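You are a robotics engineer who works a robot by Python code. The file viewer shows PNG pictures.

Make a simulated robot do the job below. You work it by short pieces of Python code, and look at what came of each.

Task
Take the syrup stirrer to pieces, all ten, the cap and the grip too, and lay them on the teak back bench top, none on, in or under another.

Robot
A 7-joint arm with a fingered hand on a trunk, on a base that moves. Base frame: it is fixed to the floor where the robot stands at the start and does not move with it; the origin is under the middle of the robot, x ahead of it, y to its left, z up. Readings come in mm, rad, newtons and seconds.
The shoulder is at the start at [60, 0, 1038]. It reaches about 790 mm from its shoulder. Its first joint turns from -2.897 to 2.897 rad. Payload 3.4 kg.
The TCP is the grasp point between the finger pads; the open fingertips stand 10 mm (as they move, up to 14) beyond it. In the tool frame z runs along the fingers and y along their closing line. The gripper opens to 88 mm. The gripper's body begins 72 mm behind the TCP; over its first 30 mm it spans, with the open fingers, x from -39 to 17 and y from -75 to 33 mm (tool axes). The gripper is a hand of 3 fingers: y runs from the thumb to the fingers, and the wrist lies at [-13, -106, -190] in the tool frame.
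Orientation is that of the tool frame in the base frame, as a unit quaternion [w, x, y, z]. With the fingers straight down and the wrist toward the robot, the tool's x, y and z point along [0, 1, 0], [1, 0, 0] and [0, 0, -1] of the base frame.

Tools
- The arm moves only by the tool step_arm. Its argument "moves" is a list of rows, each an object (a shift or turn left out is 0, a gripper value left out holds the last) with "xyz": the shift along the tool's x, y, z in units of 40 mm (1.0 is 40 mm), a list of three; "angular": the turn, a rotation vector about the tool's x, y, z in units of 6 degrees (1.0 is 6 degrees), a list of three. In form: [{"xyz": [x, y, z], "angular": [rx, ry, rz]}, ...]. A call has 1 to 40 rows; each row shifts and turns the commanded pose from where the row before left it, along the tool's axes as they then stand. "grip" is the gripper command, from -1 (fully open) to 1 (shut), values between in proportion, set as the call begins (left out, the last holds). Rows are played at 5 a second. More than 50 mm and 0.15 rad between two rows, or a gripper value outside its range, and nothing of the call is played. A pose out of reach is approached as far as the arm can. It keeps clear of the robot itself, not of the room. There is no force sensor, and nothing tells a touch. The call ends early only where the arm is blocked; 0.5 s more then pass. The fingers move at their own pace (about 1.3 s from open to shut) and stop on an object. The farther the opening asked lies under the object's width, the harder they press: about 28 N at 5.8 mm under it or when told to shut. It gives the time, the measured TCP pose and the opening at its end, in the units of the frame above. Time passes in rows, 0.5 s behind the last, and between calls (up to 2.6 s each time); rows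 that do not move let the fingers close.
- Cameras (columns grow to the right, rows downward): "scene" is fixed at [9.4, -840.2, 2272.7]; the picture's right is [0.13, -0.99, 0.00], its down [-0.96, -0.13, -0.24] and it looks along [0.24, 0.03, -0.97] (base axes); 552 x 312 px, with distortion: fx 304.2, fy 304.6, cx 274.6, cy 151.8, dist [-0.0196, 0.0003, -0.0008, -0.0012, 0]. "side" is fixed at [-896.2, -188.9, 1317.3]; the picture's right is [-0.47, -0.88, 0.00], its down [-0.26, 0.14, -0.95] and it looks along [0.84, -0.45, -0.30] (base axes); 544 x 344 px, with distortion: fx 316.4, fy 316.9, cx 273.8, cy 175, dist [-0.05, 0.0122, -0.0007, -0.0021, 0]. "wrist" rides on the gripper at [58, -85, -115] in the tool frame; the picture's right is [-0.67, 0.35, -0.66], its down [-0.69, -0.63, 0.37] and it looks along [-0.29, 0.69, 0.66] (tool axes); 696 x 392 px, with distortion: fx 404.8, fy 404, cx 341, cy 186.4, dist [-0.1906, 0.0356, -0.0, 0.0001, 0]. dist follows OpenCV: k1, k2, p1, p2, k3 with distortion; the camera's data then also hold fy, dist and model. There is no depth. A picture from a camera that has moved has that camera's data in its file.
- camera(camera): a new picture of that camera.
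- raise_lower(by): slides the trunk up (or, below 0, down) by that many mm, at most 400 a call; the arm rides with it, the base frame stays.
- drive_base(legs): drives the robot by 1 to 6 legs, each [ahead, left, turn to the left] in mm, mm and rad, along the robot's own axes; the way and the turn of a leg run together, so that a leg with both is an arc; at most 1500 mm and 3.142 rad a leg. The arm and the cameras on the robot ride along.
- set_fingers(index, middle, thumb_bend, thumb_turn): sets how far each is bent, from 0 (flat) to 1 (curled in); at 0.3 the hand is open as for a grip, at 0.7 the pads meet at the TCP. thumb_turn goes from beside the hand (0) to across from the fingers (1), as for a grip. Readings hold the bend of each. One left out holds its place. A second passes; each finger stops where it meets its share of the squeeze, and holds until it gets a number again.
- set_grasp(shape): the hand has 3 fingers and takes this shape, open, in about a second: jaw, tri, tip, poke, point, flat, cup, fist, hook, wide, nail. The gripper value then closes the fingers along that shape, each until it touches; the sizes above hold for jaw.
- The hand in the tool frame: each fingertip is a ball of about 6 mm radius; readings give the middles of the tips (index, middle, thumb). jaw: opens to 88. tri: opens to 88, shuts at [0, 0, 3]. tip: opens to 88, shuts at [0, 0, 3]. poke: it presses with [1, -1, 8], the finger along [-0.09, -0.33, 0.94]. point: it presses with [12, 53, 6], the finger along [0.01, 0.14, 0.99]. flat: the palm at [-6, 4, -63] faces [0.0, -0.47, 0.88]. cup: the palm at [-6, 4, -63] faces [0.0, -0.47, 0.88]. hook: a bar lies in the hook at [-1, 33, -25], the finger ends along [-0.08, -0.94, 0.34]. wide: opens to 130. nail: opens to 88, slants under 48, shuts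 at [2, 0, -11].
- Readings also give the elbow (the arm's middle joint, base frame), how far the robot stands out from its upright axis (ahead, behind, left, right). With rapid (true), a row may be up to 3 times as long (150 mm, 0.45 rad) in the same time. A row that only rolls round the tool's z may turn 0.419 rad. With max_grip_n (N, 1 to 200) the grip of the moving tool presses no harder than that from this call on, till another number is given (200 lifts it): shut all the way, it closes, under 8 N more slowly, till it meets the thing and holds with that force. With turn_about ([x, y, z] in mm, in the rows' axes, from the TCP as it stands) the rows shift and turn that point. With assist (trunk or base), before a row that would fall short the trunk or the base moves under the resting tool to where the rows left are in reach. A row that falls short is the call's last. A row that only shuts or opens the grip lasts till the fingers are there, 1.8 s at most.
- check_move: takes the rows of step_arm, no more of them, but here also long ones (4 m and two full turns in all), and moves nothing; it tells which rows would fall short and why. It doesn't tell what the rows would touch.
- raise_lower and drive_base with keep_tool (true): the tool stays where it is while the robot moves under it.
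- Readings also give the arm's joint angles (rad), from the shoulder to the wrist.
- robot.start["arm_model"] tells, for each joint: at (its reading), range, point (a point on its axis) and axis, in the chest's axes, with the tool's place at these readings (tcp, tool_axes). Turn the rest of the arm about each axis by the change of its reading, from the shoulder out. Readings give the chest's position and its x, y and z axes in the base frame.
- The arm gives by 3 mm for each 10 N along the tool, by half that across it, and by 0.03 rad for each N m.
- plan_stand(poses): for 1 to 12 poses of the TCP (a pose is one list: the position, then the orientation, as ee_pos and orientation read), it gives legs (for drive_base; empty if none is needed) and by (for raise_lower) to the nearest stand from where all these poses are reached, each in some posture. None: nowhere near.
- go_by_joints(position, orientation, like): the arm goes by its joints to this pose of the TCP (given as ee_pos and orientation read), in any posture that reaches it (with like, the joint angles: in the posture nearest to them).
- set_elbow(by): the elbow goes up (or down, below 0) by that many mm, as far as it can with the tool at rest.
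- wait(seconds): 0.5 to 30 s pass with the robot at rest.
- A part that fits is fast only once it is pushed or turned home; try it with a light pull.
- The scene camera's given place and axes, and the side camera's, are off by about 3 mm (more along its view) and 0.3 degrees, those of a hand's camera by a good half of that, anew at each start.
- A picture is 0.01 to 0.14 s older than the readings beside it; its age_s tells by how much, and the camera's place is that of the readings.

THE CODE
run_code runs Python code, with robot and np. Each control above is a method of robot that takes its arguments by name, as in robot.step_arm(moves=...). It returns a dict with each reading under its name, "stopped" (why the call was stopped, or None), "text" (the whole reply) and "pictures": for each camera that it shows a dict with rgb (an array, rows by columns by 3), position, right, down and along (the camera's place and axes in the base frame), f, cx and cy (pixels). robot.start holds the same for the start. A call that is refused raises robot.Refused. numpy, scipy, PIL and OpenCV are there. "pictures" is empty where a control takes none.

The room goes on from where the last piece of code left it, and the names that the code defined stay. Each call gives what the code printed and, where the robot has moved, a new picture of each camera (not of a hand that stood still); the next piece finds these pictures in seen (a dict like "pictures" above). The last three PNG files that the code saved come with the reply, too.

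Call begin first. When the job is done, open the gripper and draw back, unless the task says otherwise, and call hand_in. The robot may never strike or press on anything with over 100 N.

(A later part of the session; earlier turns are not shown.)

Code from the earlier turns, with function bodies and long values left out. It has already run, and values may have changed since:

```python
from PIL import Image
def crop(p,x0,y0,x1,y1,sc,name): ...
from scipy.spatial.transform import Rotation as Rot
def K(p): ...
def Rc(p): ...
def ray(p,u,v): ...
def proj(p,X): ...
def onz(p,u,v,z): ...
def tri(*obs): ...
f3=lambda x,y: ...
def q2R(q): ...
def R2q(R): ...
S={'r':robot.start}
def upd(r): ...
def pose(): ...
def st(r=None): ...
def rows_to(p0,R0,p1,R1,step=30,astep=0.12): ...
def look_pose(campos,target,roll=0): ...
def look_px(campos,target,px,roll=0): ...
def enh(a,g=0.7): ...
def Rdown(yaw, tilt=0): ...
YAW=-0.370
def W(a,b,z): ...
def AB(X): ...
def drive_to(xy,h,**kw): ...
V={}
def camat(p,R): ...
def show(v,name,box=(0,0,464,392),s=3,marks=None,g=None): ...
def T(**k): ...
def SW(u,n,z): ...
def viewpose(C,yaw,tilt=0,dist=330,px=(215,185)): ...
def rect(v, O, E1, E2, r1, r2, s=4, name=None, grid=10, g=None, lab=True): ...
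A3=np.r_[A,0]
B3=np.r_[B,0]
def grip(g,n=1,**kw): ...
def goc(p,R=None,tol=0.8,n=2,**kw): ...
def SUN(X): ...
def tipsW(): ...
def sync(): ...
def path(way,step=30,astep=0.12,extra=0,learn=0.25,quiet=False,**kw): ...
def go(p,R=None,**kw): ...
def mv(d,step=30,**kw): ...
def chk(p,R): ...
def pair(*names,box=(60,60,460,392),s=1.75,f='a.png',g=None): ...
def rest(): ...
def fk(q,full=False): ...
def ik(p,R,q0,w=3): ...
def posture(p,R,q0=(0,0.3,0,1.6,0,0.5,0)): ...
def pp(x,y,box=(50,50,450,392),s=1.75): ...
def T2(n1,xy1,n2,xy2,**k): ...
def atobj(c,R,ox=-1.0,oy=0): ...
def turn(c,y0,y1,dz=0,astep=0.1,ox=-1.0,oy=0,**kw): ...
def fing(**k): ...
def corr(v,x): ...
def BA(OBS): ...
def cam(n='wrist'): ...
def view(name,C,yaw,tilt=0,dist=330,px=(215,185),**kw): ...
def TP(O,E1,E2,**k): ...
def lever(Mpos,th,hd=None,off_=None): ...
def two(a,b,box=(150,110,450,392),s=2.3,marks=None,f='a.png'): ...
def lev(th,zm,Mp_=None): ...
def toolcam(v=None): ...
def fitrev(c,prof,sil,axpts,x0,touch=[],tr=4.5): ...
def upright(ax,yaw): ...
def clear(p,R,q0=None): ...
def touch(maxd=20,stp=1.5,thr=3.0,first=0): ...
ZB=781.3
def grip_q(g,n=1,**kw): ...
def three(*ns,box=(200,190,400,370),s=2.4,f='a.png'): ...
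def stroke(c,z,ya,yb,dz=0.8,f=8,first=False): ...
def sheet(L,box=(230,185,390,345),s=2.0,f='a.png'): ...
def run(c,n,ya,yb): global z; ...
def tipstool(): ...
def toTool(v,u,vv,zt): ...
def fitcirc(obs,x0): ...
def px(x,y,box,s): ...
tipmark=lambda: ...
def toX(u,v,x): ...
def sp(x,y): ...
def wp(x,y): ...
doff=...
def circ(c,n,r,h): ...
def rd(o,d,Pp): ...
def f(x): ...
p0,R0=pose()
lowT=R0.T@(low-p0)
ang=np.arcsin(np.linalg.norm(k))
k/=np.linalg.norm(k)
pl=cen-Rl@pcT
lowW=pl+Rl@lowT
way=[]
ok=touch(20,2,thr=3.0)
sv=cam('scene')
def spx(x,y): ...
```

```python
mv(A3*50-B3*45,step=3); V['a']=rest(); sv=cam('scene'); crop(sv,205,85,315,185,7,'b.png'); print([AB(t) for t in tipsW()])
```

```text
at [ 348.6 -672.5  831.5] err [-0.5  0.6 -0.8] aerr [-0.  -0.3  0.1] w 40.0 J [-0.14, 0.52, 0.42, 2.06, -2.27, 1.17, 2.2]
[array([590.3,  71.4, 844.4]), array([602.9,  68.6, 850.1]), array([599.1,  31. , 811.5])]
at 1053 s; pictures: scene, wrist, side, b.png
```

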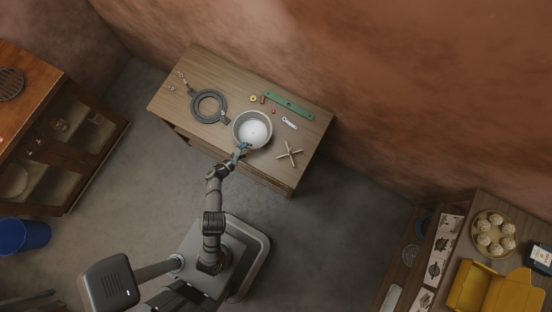

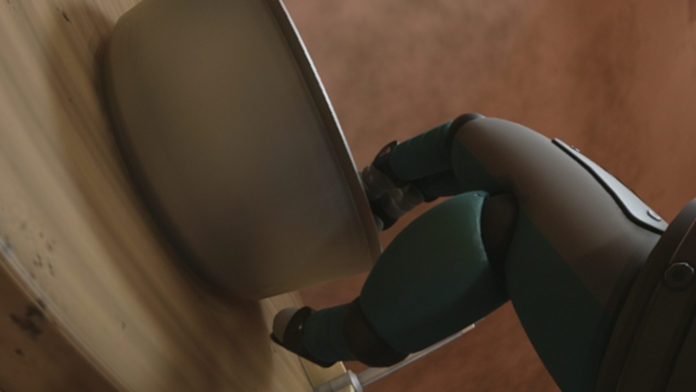

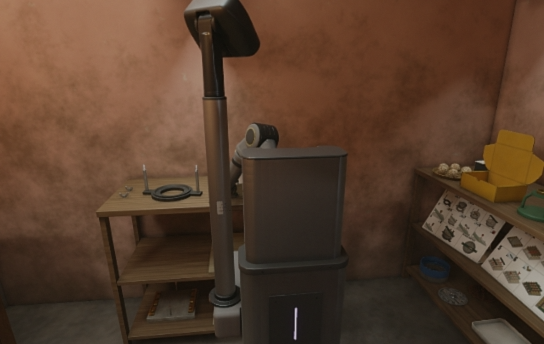

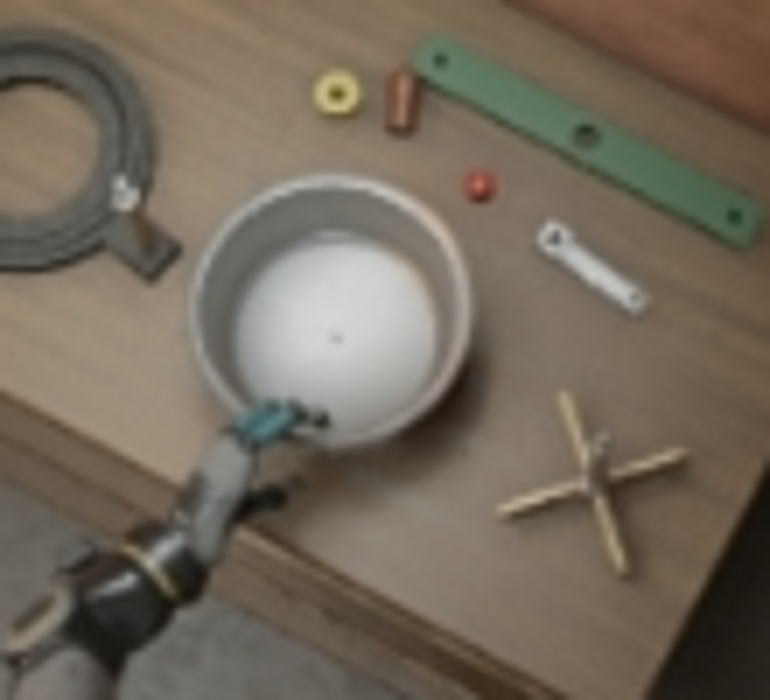

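```python
print('pin',AB(onz(sv,*(spx(336,338)-doff),ZB+8)))
mv(B3*6-A3*2,step=2); mv([0,0,35],step=5); mv([0,0,70],step=12)
go(W(590,40,1030),Rdown(YAW+0.25),step=15,astep=0.06)
drive_to(W(520,-350,0),-0.380); sync()
posture(W(500,100,1070),Rdown(YAW),(0,0,0,1.7,0,0.9,0))
GC=W(515,315,795)
view('t1',GC,YAW+0.55,-0.1,290,(215,200)); view('t2',GC,YAW-0.6,-0.1,290,(215,200))
Image.fromarray(np.hstack([rect(V[n],W(0,0,ZB+12),A3,B3,(440,620),(250,400),3.8) for n in('t1','t2')])).save('a.png')
```

```text
pin [563.1 146.1 789.3]
at [ 355.8 -671.4  833. ] err [0.4 2.  0.7] aerr [ 0.1 -0.2  0.2] w 39.6 J [-0.14, 0.54, 0.42, 2.03, -2.27, 1.16, 2.18]
at [ 356.4 -673.5  866.6] err [ 1.  -0.1 -0.7] aerr [ 0.  -0.2  0. ] w 39.6 J [-0.13, 0.44, 0.43, 2.04, -2.21, 1.1, 2.12]
at [ 356.5 -671.2  936.9] err [ 1.1  2.2 -0.4] aerr [-0.  -0.3  0.1] w 39.6 J [-0.11, 0.26, 0.45, 1.99, -2.05, 0.96, 1.93]
at [ 341.4 -662.6 1029.8] err [-0.5  0.9 -0.2] aerr [-0.2 -0.3 -0.1] w 39.6 J [0.23, 0.31, 0.61, 1.22, -0.24, 1.01, 0.1]
t 1063.5 pos [570.3, -541.6, 1030.1] q [0.005, 0.749, 0.663, 0.0] w 39.6 J [0.227, 0.311, 0.609, 1.22, -0.244, 1.012, 0.103] base [2.2, -454.4, -0.379] trunk [-391.0, 199.0] stopped None
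[-0.01, -0.2, 0.02, 1.62, -0.01, 1.07, 0.02] 0.010958560132979727
t 1065.9 pos [430.5, -601.1, 1069.9] q [0.0, 0.825, 0.565, 0.0] w 40.1 J [0.024, -0.194, 0.054, 1.616, -0.005, 1.072, 0.024] base [2.0, -454.5, -0.379] trunk [-391.0, 199.0] stopped None
at [ 575.  -733.7  929.5] err [ 0.1  0.5 -0.3] aerr [-0.3  0.1  0. ] w 40.1 J [0.2, 0.8, 0.02, 0.71, 0.37, 1.24, -0.8]
at [ 567.5 -663.3  930.4] err [0.2 0.4 0.6] aerr [ 0.1 -0.2  0. ] w 40.1 J [-0.41, 0.52, -0.45, 1.2, -0.12, 1.02, 0.7]
at 1072 s; pictures: scene, wrist, side, a.png
```

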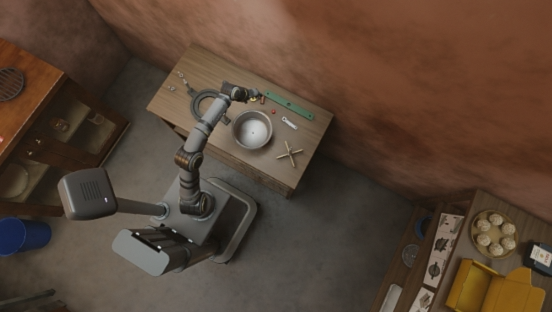

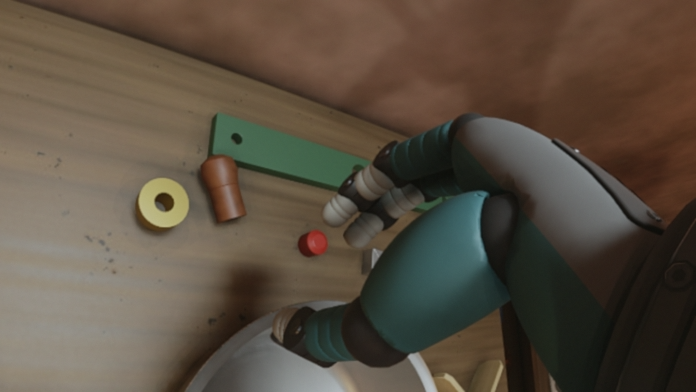

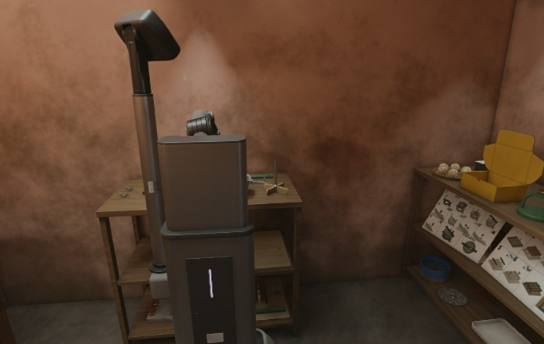

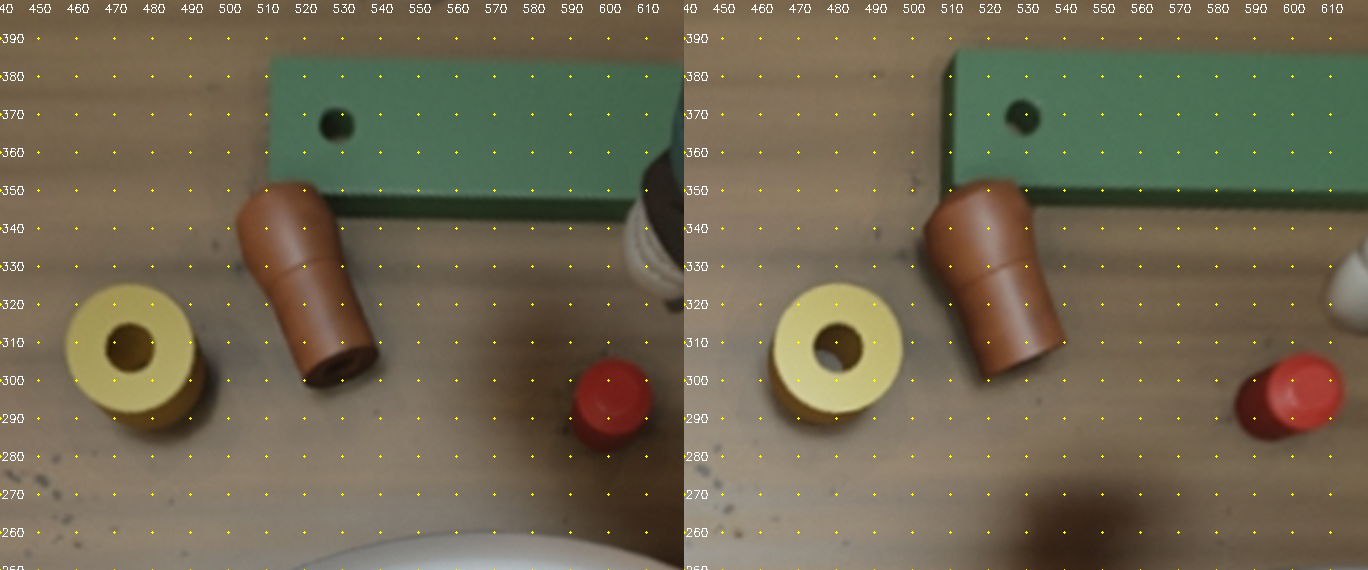

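```python
go(W(500,120,1080),Rdown(YAW),step=25)
drive_to(W(635,-335,0),-0.379); sync()
view('t1',W(620,350,795),YAW-0.1,-0.05,300,(200,190))
Image.fromarray(rect(V['t1'],W(0,0,ZB+12),A3,B3,(450,830),(240,450),3.4)).save('a.png')
```

```text
at [ 449.1 -609.2 1079.2] err [ 0.  -0.6 -0.8] aerr [ 0.   0.  -0.1] w 40.1 J [-0.45, -0.12, -0.37, 1.5, -0.09, 1.11, 0.08]
t 1076.5 pos [423.6, -723.3, 1081.6] q [0.0, 0.826, 0.564, 0.0] w 40.1 J [-0.454, -0.117, -0.374, 1.497, -0.091, 1.108, 0.077] base [-25.6, -572.0, -0.377] trunk [-391.0, 199.0] stopped None
at [ 539.  -811.9  935.3] err [-1.5 -0.4 -1.9] aerr [0.1 0.3 0. ] w 40.1 J [-0.24, 0.47, -0.41, 1.26, 0.23, 0.86, -0.08]
at 1080 s; pictures: scene, wrist, side, a.png
```

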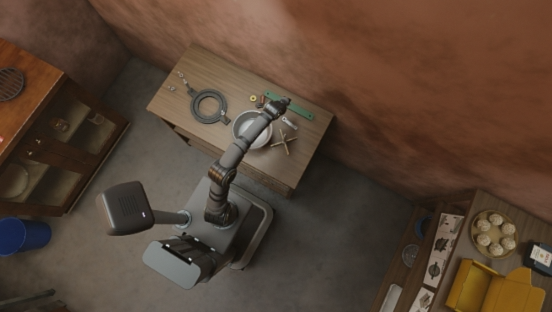

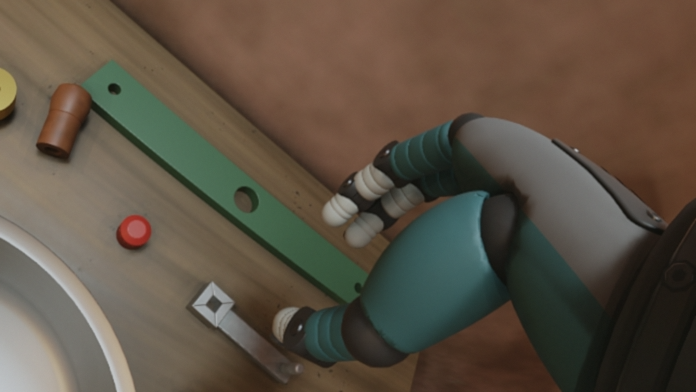

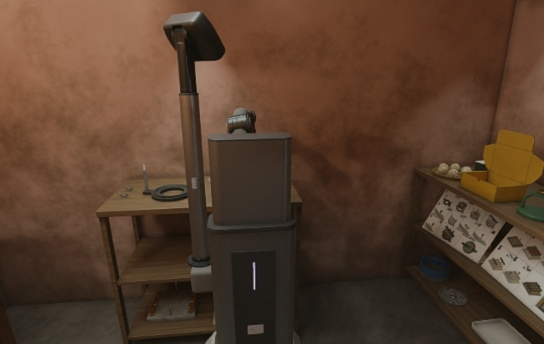

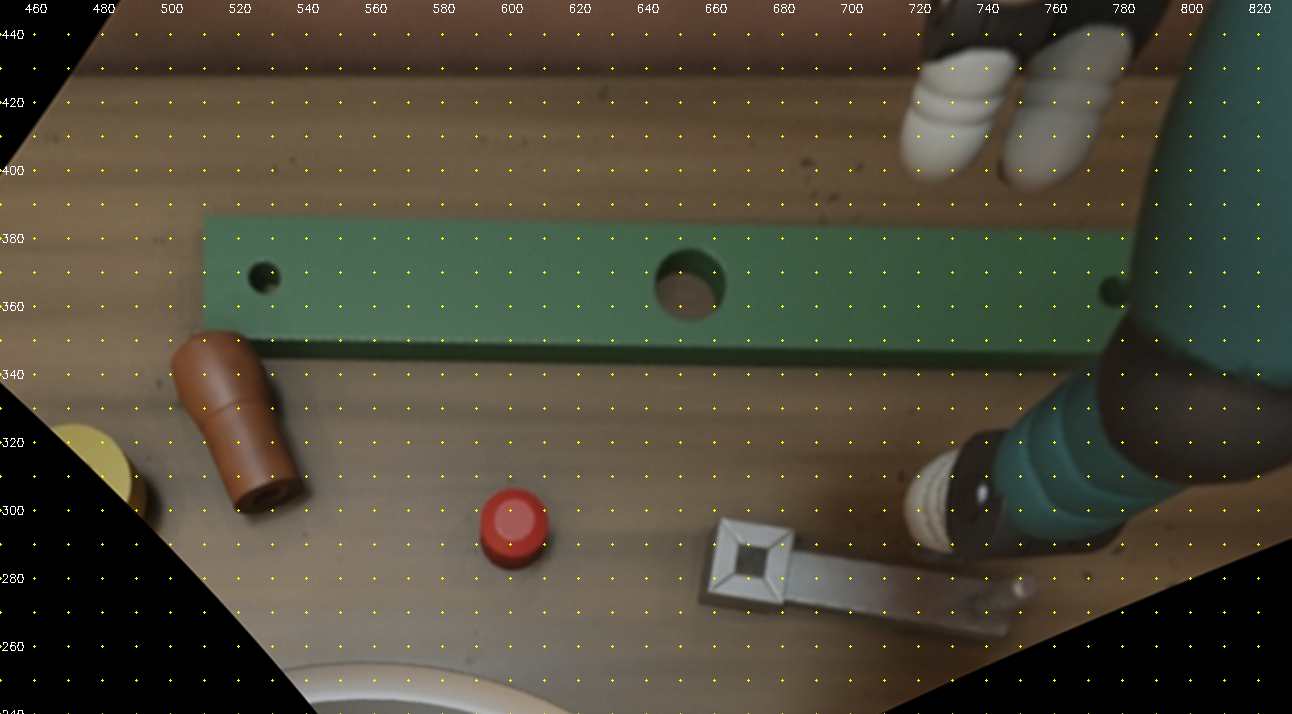

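```python
sv_old=sv; sv=seen['scene']
a1=np.array(Image.fromarray(sv_old['rgb']).crop((225,95,335,205)).resize((660,660),Image.BICUBIC)); a2=np.array(Image.fromarray(sv['rgb']).crop((225,95,335,205)).resize((660,660),Image.BICUBIC))
Image.fromarray(np.hstack([a1,a2])).save('a.png')
print(S['r']['text'])
print([AB(x).round().tolist() for x in fk(S['r']['joint angles'],True)[2]])
```

```text
time_s: 1079.6
ee_pos: [539.0, -811.8, 935.3]
orientation: [-0.023, 0.852, 0.523, -0.015]
gripper_width: 40.1
shape: jaw
bend: [0.52, 0.52, 0.52, 1.0]
fingertips: [[5.2, 25.4, 3.1], [-8.8, 26.0, 2.5], [0.2, -27.2, 2.9]]
joint angles: [-0.243, 0.469, -0.412, 1.264, 0.227, 0.855, -0.08]
elbow: [176.0, -625.2, 1136.7]
trunk travel left (down, up): [-391.0, 199.0]
robot x, y, heading: [-25.5, -571.9, -0.377]
stands out: [667.0, 279.0, 267.0, 275.0]
chest position: [-22.3, -571.2, 917.8]
chest axes: [[0.929, -0.37, 0.0001], [0.37, 0.929, -0.0005], [0.0001, 0.0005, 1.0]]
[[636.0, -272.0, 765.0], [636.0, -272.0, 918.0], [628.0, -237.0, 988.0], [616.0, -127.0, 1136.0], [626.0, -24.0, 1157.0], [659.0, 183.0, 1130.0], [664.0, 221.0, 1072.0]]
at 1080 s; pictures: a.png
```

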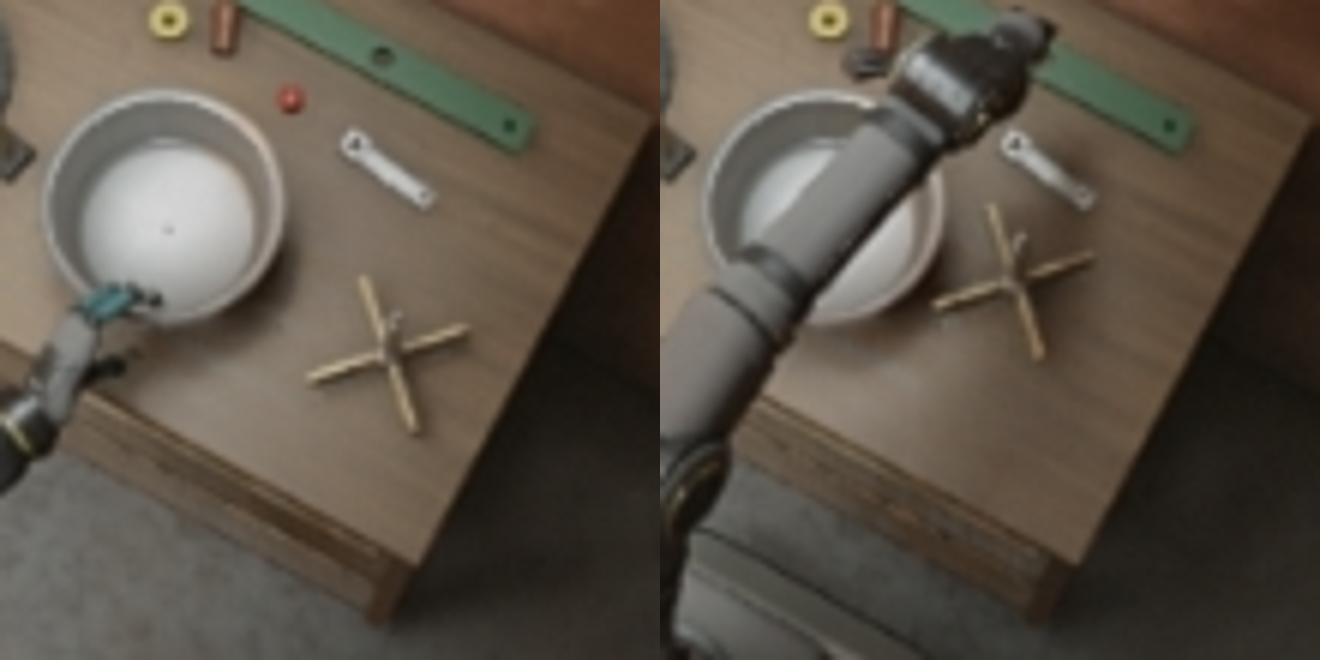

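```python
ims=[]
for i in range(3):
    s_=cam('scene'); ims.append(np.array(Image.fromarray(s_['rgb']).crop((255,110,320,175)).resize((455,455),Image.BICUBIC))); upd(robot.wait(seconds=3))
Image.fromarray(np.hstack(ims)).save('a.png')
```

```text
at 1089 s; pictures: scene, wrist, side, a.png
```

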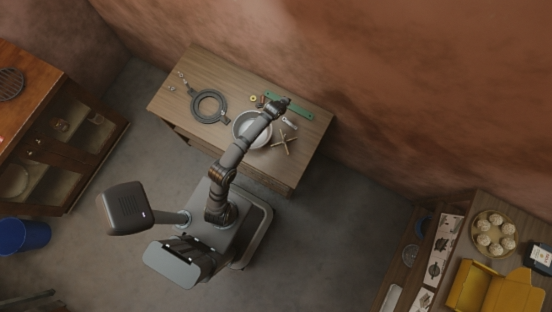

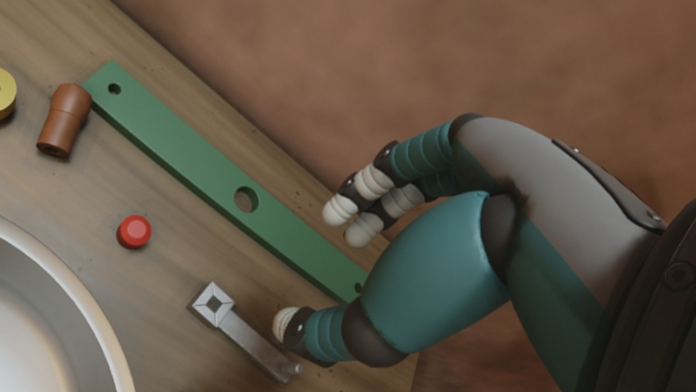

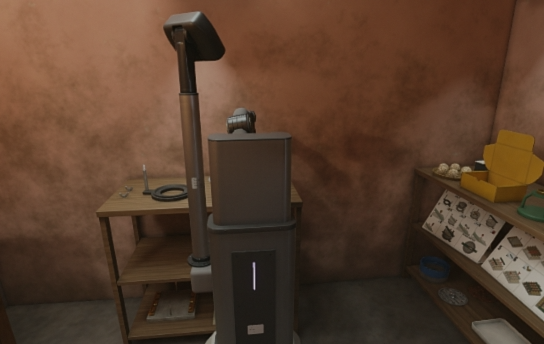

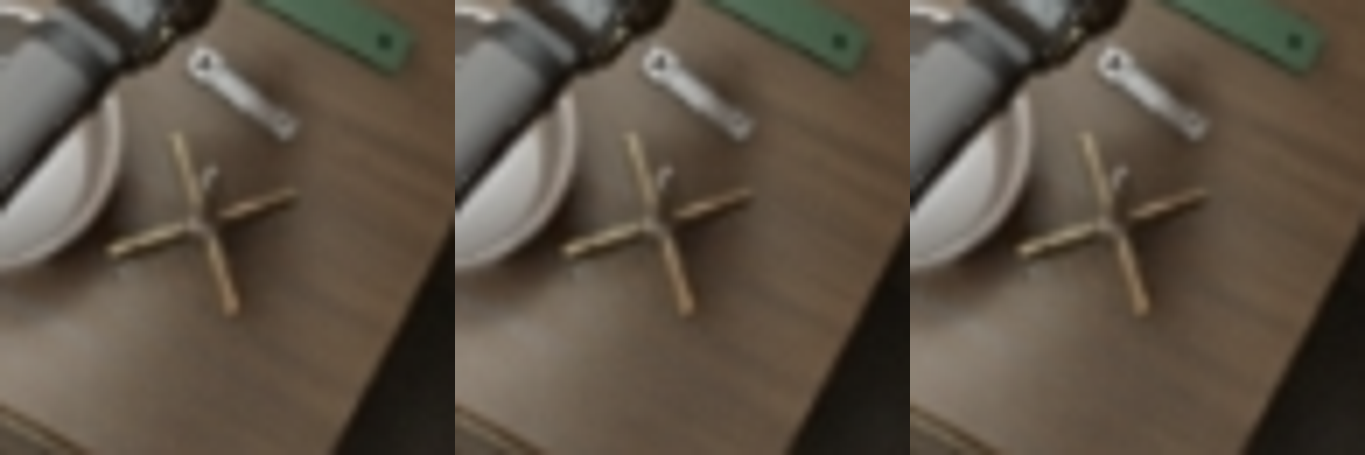

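```python
print('paddle',AB(onz(s_,*(np.array([283.3,141.8])-doff),ZB+30)))
R=Rdown(YAW-0.017); p=atobj(W(652,366.3,792.5),R); clear(p,R); clear(p+A3*25+B3*10,R)
grip(-0.3,1,max_grip_n=12)
go(p+[0,0,70],R,step=15); go(p,R,step=8); V['a']=rest()
grip(1,4,max_grip_n=12)
mv(B3*10+[0,0,0.5],step=2); mv(A3*25,step=3); V['b']=rest()
grip(0,2); grip(-0.3,1); mv([0,0,70],step=8); V['c']=rest()
Image.fromarray(np.hstack([show(V[n],None,(0,0,460,392),1.0,g=0.8) for n in 'abc'])).save('a.png')
```

```text
paddle [725.  174.4 811.3]
cam [591.6 282.3 907.5] joints [[626.0, -43.0, 1047.0], [634.0, 61.0, 1048.0], [662.0, 260.0, 982.0], [663.0, 302.0, 926.0]] e 0.0
cam [616.6 292.3 907.5] joints [[641.0, -35.0, 1031.0], [652.0, 69.0, 1038.0], [687.0, 270.0, 982.0], [688.0, 312.0, 926.0]] e 0.1
grip -0.3 w 54.9 tips [[5.4, 34.4, 3.3], [-8.9, 33.8, 2.5], [-1.0, -33.8, 3.1]] bend [0.45, 0.44, 0.46, 1.0] pos [539.1, -811.8, 935.2] None
at [ 622.4 -839.6  861.1] err [-1.7 -1.2 -1.4] aerr [-0.2  0.  -0.1] w 55.2 J [-0.1, 0.88, -0.3, 0.84, 0.34, 0.8, -0.17]
at [ 624.6 -837.2  792.3] err [ 0.5  1.2 -0.2] aerr [-0.1 -0.1 -0.1] w 55.2 J [-0.1, 0.93, -0.26, 0.97, 0.35, 0.62, -0.2]
grip 1 w 28.9 tips [[4.9, 21.3, 4.1], [-10.2, 20.8, 4.0], [0.2, -21.9, 3.4]] bend [0.56, 0.56, 0.56, 1.0] pos [624.7, -837.1, 792.6] None
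at [ 633.7 -841.8  793.2] err [ 0.1 -0.1  0.2] aerr [ 0.   0.  -0.1] w 29.7 J [-0.09, 0.99, -0.27, 0.87, 0.35, 0.66, -0.18]
at [ 624.8 -865.5  792.8] err [ 0.3 -0.5 -0.2] aerr [-0.1 -0.  -0.1] w 29.7 J [-0.03, 1.0, -0.24, 0.85, 0.36, 0.67, -0.24]
grip 0 w 43.7 tips [[5.6, 27.0, 3.1], [-9.1, 27.4, 3.5], [-0.1, -28.9, 3.2]] bend [0.51, 0.49, 0.5, 1.0] pos [623.5, -865.3, 793.2] None
grip -0.3 w 57.1 tips [[4.2, 34.4, 2.5], [-8.9, 34.5, 4.6], [0.4, -35.2, 3.0]] bend [0.44, 0.44, 0.44, 0.99] pos [623.5, -865.3, 793.2] None
at [ 623.7 -865.5  862.6] err [-0.8 -0.5 -0.4] aerr [-0.1 -0.  -0.1] w 57.2 J [-0.01, 0.96, -0.27, 0.68, 0.33, 0.87, -0.19]
at 1105 s; pictures: scene, wrist, side, a.png
```

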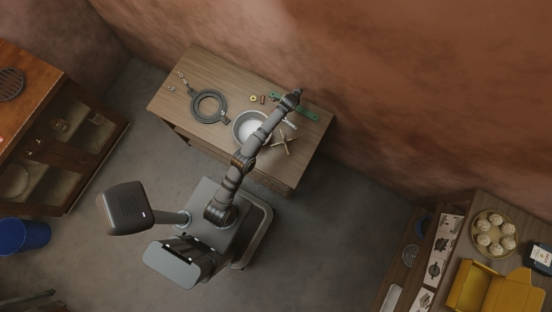

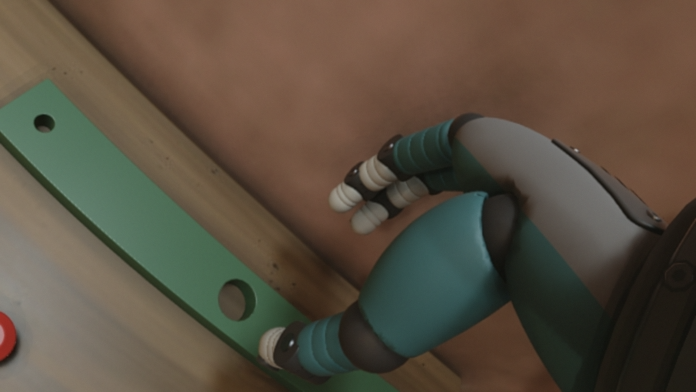

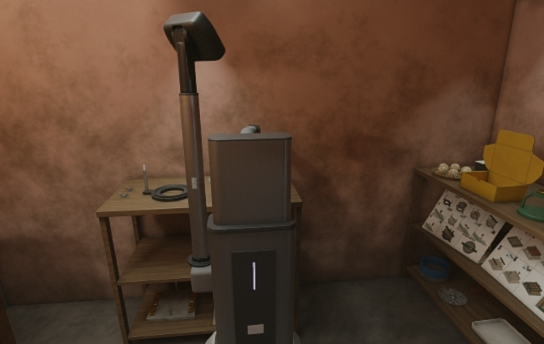

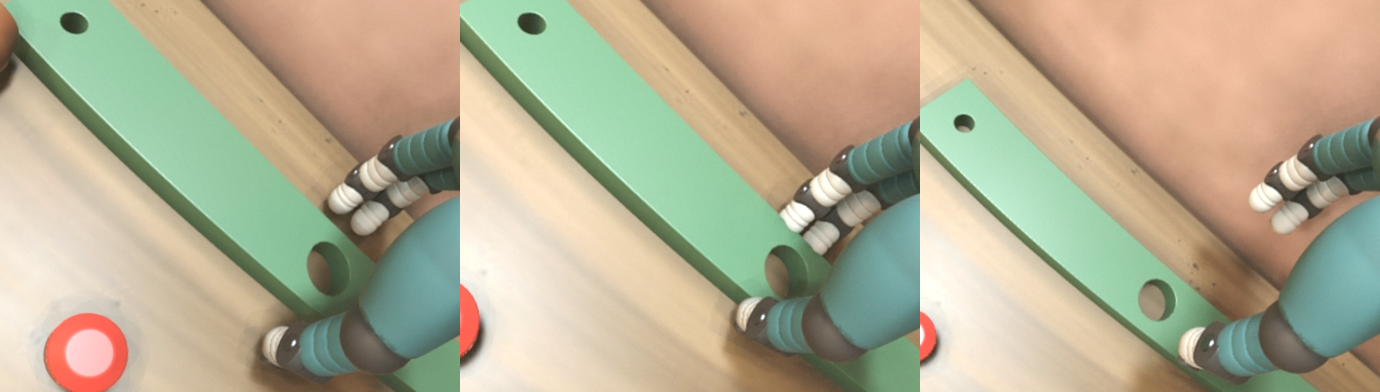

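```python
p,R=pose()
print(p, AB(p))
r=go(np.array([p[0],p[1],1020.0]),R)
print(pose())
```

```text
[ 623.8 -865.4  862.6] [676.3 375.8 862.6]
STOPPED None time_s: 1106.4
ee_pos: [624.0, -865.4, 914.8]
orientation: [0.002, 0.83, 0.557, -0.001]
gripper_width: 57.2
shape: jaw
bend: [0.44, 0.44, 0.44, 0.99]
fingertips: [[4.2, 34.4, 2.5], [-8.9, 34.5, 4.6], [0.4, -35.2, 3.0]]
joint angles: [0.049, 1.152, -0.363, 0.173, 0.407, 1.185, -0.106]
elbow: [257.3, -711.2, 995.8]
out of reach, approached as far as the arm can: row 3 (row 3: the arm is stretched; s
(array([ 624. , -865.4,  914.8]), array([[ 0.4,  0.9,  0. ],
       [ 0.9, -0.4, -0. ],
       [-0. ,  0. , -1. ]]))
at 1106 s; pictures: scene, wrist, side
```

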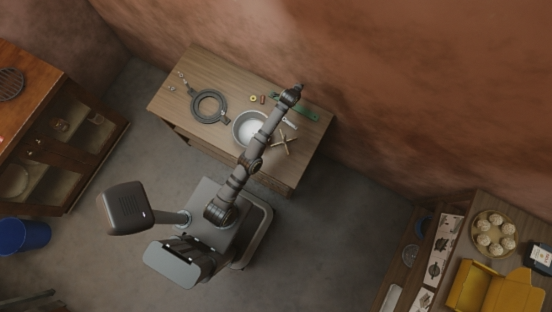

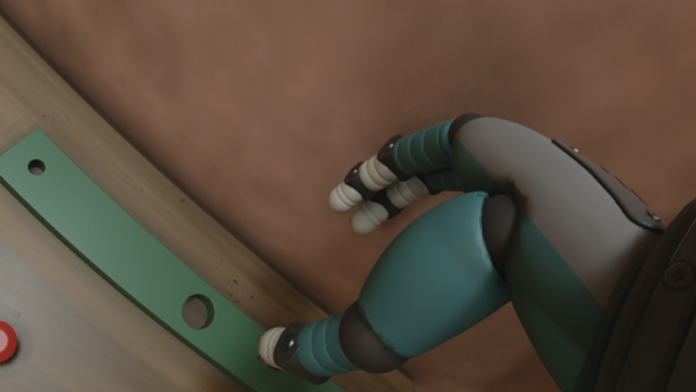

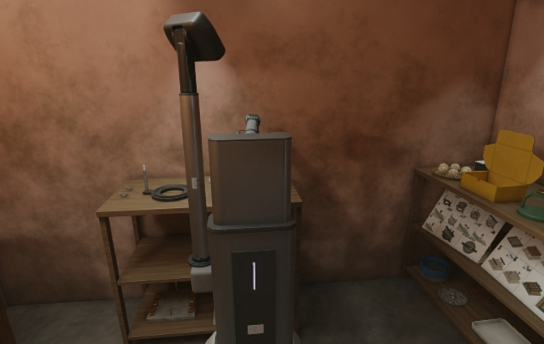

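```python
r=robot.raise_lower(by=120)
print(r['text'][:600])
```

```text
time_s: 1108.4
ee_pos: [623.1, -864.6, 1034.4]
orientation: [0.001, 0.83, 0.557, 0.0]
gripper_width: 57.2
shape: jaw
bend: [0.44, 0.44, 0.44, 0.99]
fingertips: [[4.2, 34.4, 2.5], [-8.9, 34.5, 4.6], [0.4, -35.2, 3.0]]
joint angles: [0.052, 1.148, -0.332, 0.173, 0.377, 1.183, -0.105]
elbow: [253.5, -708.5, 1114.9]
trunk travel left (down, up): [-511.0, 79.0]
robot x, y, heading: [-25.5, -571.8, -0.377]
stands out: [767.0, 279.0, 267.0, 275.0]
chest position: [-21.9, -571.2, 1036.1]
chest axes: [[0.929, -0.37, -0.0002], [0.37, 0.929, -0.0005], [0.0004, 0.0003, 1.0]]
at 1108 s; pictures: scene, wrist, side
```

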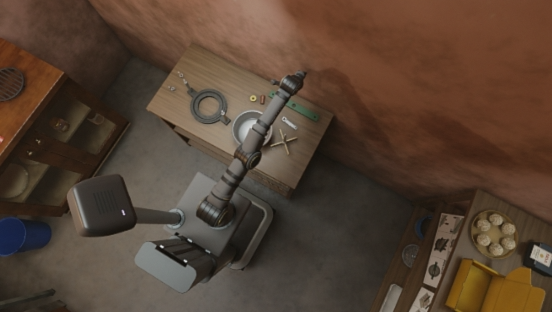

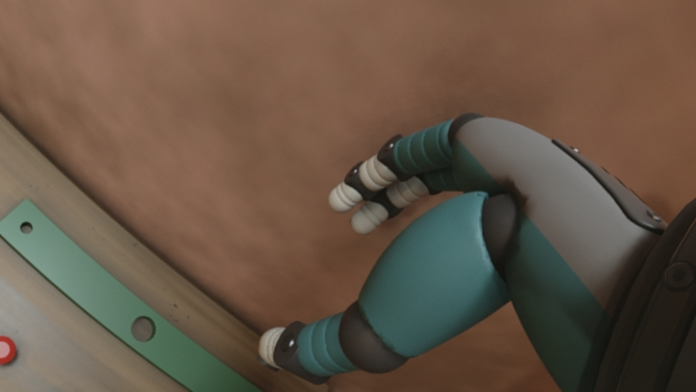

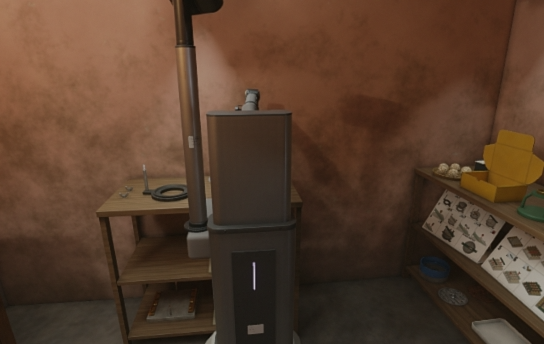

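```python
upd(r); sync()
go(W(620,150,1035),Rdown(YAW))
print(pose()[0], AB(pose()[0]))
try:
    view('t1',W(600,300,795),YAW-0.1,-0.05,380,(200,190))
except Exception as e:
    print('ERR',e)
print(pose()[0], AB(pose()[0]))
rect(V['t1'],W(0,0,ZB+12),A3,B3,(420,875),(150,440),2,name='t1r.png')
```

```text
at [ 432.4 -731.4 1035.2] err [-1.2 -0.1  0.2] aerr [-0.2  0.1 -0.1] w 57.2 J [-0.41, -0.09, -0.37, 2.0, -0.09, 0.58, 0.08]
[ 432.4 -731.4 1035.2] [ 620.6  148.9 1035.2]
at [ 467.6 -754.1 1008.6] err [-0.4 -0.5  1.7] aerr [0.2 0.3 0. ] w 57.2 J [-0.39, 0.14, -0.39, 1.85, -0.01, 0.58, 0.11]
[ 467.7 -754.4 1008.5] [ 629.2  190.1 1008.5]
at 1112 s; pictures: scene, wrist, side, t1r.png
```

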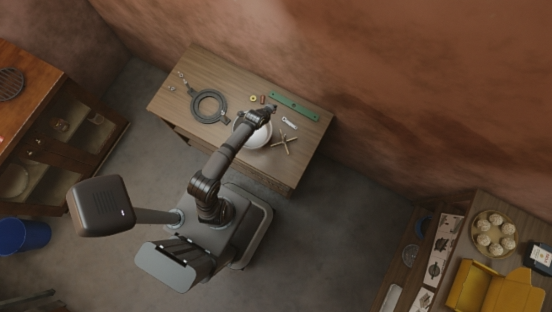

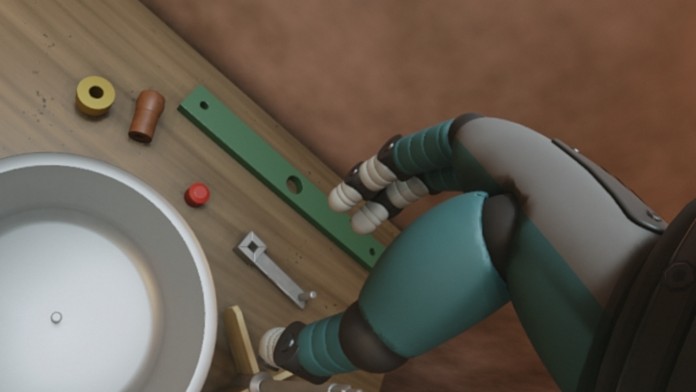

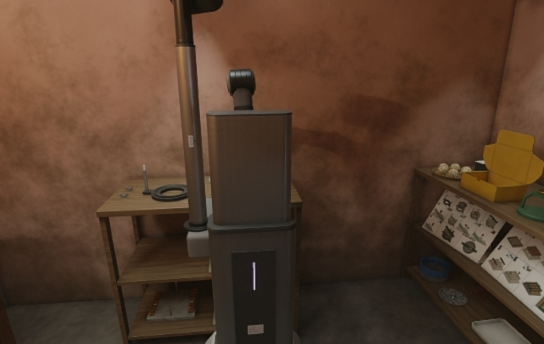

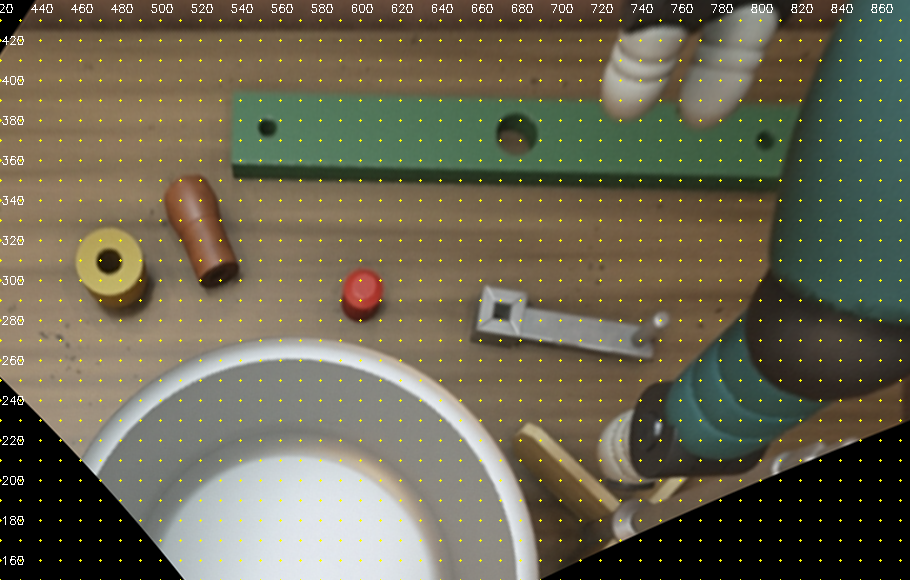

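```python
go(W(660,100,1060),Rdown(YAW))
view('t2',W(690,160,800),YAW-0.1,-0.05,430,(180,200))
print(AB(pose()[0]))
rect(V['t2'],W(0,0,ZB+12),A3,B3,(420,875),(0,330),2,name='t2r.png')
```

```text
at [ 373.6 -751.2 1059.6] err [ 1.  -0.7 -0.4] aerr [ 0.1 -0.2 -0.1] w 57.2 J [-0.35, -0.31, -0.4, 2.12, -0.11, 0.66, -0.02]
at [ 297.3 -789.1 1065.7] err [-0.1 -0.2  0. ] aerr [ 0.2 -0.3  0.2] w 57.2 J [-0.24, -0.48, -0.47, 2.2, -0.17, 0.79, -0.08]
[ 723.1   44.2 1065.6]
at 1116 s; pictures: scene, wrist, side, t2r.png
```

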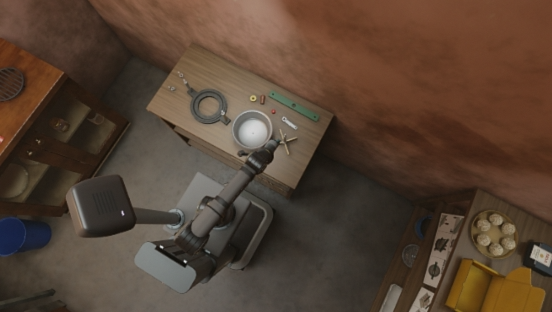

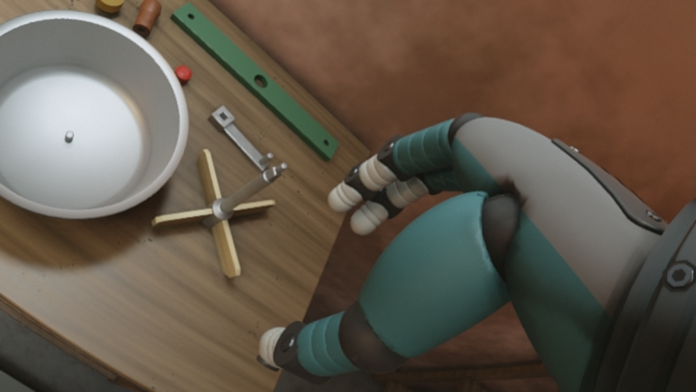

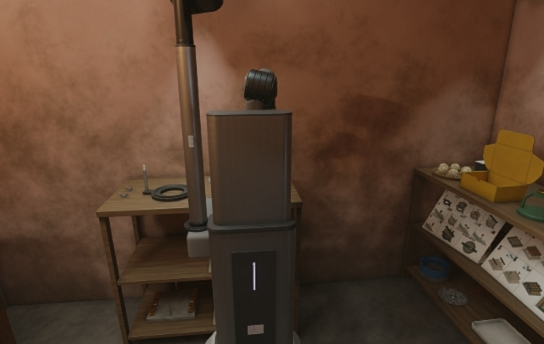

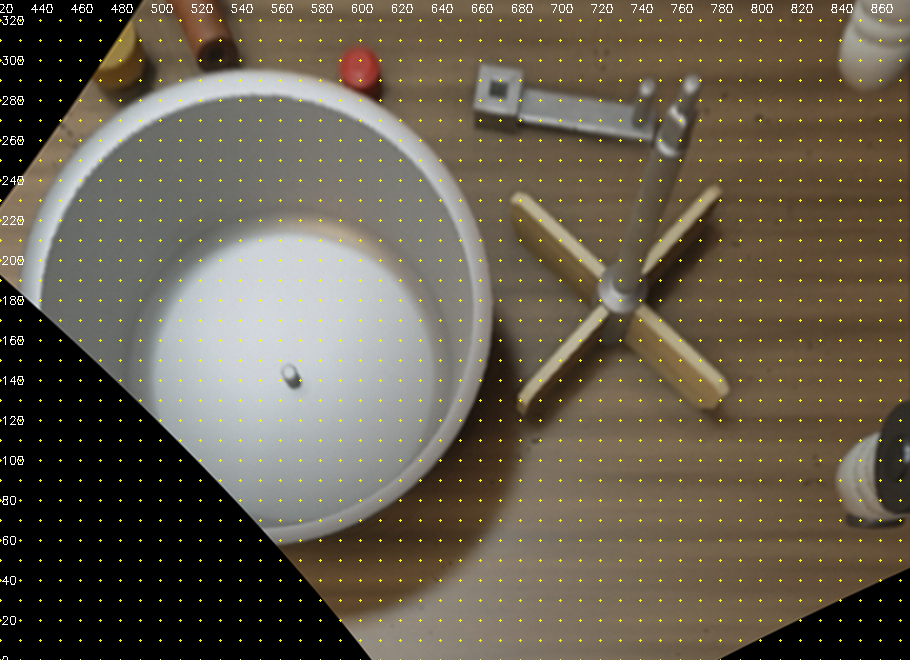

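```python
a=cam('wrist')['rgb'].astype(float)
robot.wait(seconds=20)
b=cam('wrist')['rgb'].astype(float)
import cv2
from PIL import Image
d=np.abs(cv2.GaussianBlur(a,(0,0),1.2)-cv2.GaussianBlur(b,(0,0),1.2)).max(2)
print(d.max(), (d>20).sum())
Image.fromarray(np.clip(d*6,0,255).astype(np.uint8)).save('diff.png')
sync()
go(W(450,40,1090),Rdown(YAW))
view('t3',W(270,190,800),YAW+0.1,-0.05,470,(190,190))
print(AB(pose()[0]))
rect(V['t3'],W(0,0,ZB+12),A3,B3,(0,560),(0,400),1.6,name='t3r.png',grid=20)
```

```text
19.424714637618365 0
at [ 393.  -534.1 1088.8] err [ 0.4 -1.1 -1.2] aerr [-0.   0.3 -0.3] w 57.2 J [-0.24, -0.31, 0.38, 2.02, -0.32, 0.9, 0.76]
at [ 449.8 -422.  1093.5] err [ 2.5  0.2 -0.8] aerr [-0.1 -0.1 -0.3] w 57.2 J [-0.34, 0.1, 0.61, 1.61, -0.56, 1.08, 1.0]
[ 325.6   53.2 1093.3]
at 1141 s; pictures: scene, wrist, side, diff.png, t3r.png
```

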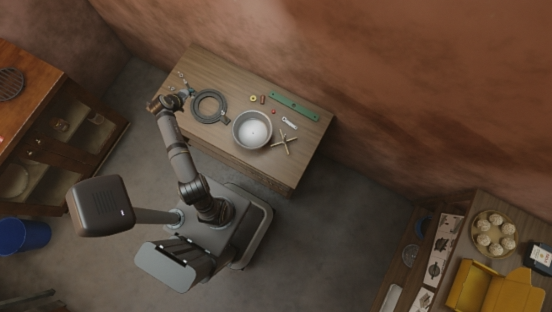

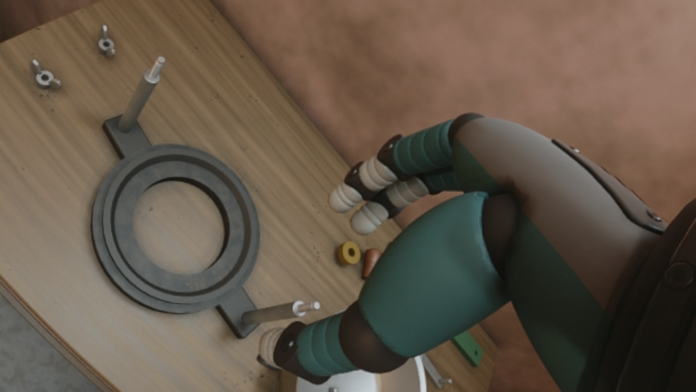

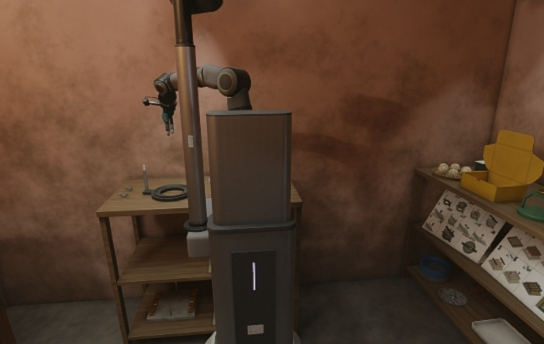

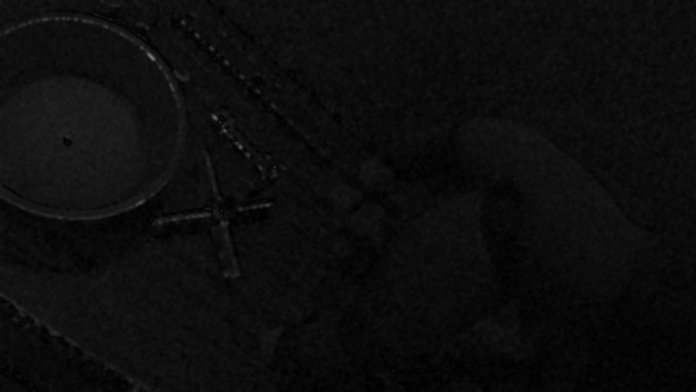

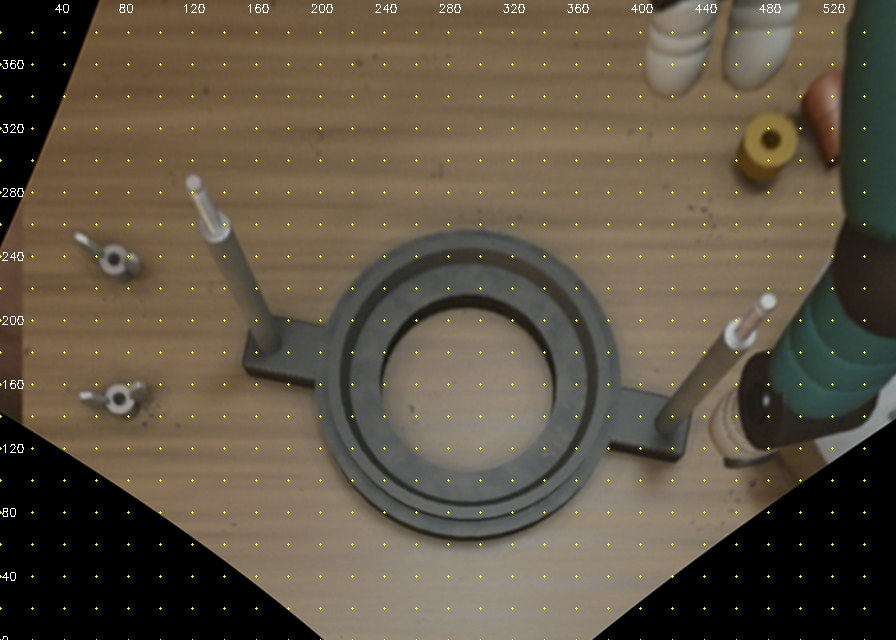

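```python
grip(-1)
go(W(400,-20,1120),Rdown(YAW))
r=robot.wait(seconds=2)
print(r['gripper_width'], AB(np.array(r['ee_pos'])))
crop(cam('scene'),135,35,345,205,5,'final.png')
```

```text
grip -1 w 81.7 tips [[6.3, 49.8, 1.7], [-9.8, 50.0, 2.9], [-0.4, -49.7, 1.0]] bend [0.3, 0.3, 0.35, 0.97] pos [449.9, -421.9, 1093.3] None
at [ 355.3 -465.4 1120.4] err [ 0.6 -0.7  0.4] aerr [-0.1  0.1 -0.1] w 81.7 J [-0.32, -0.36, 0.52, 1.94, -0.33, 1.09, 0.93]
81.7 [ 400.3  -19.  1120.3]
at 1149 s; pictures: scene, wrist, side, final.png
```

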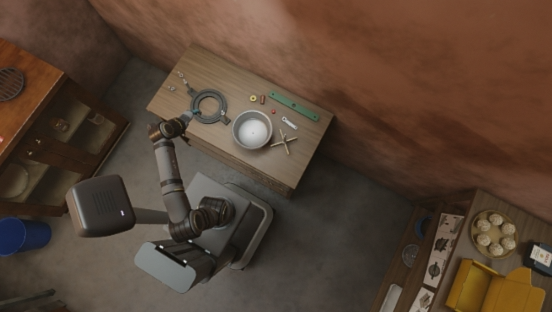

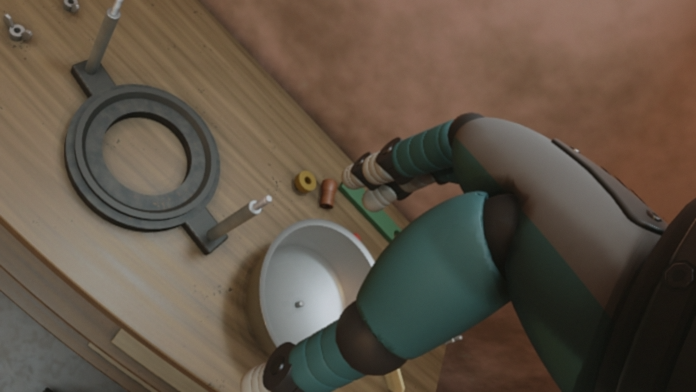

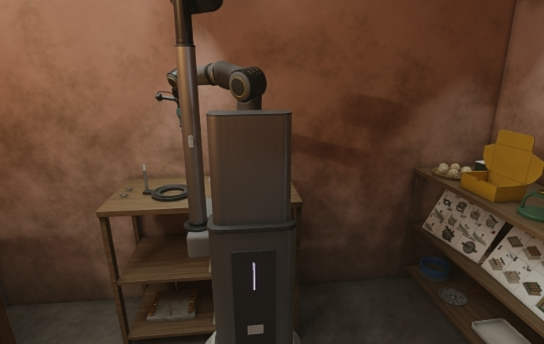

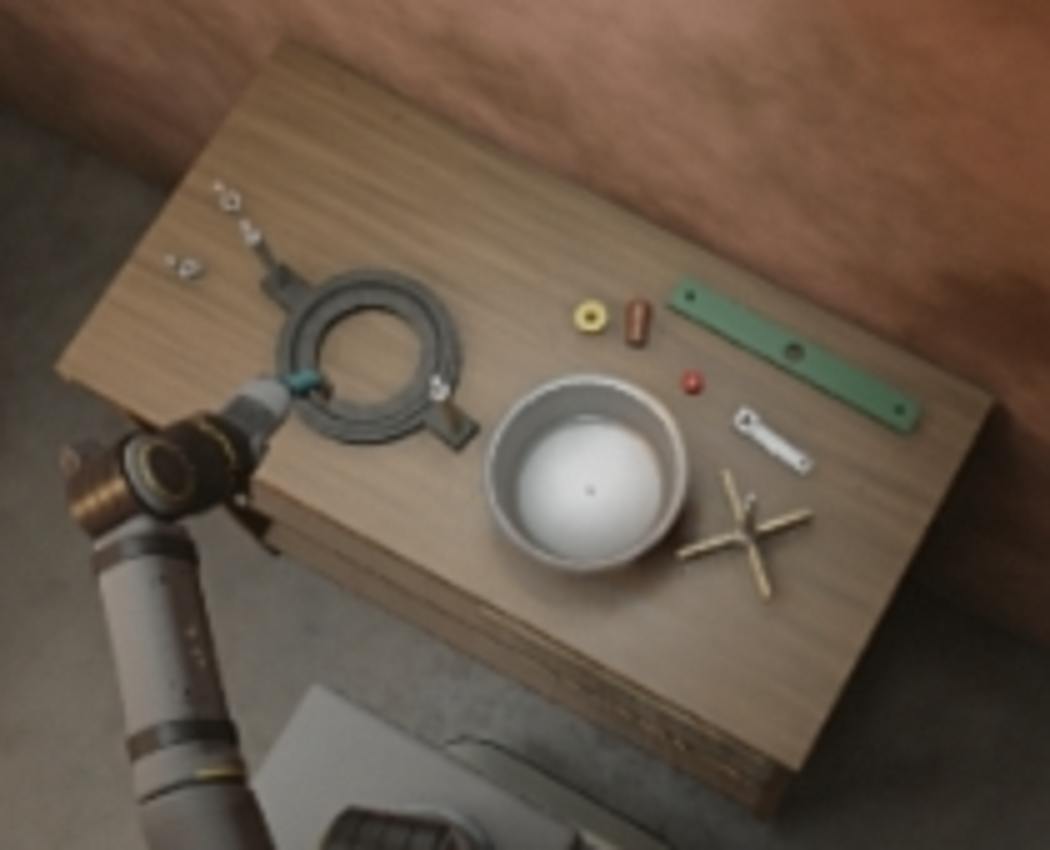

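Request:
hand_in()

```text
Handed in.
```

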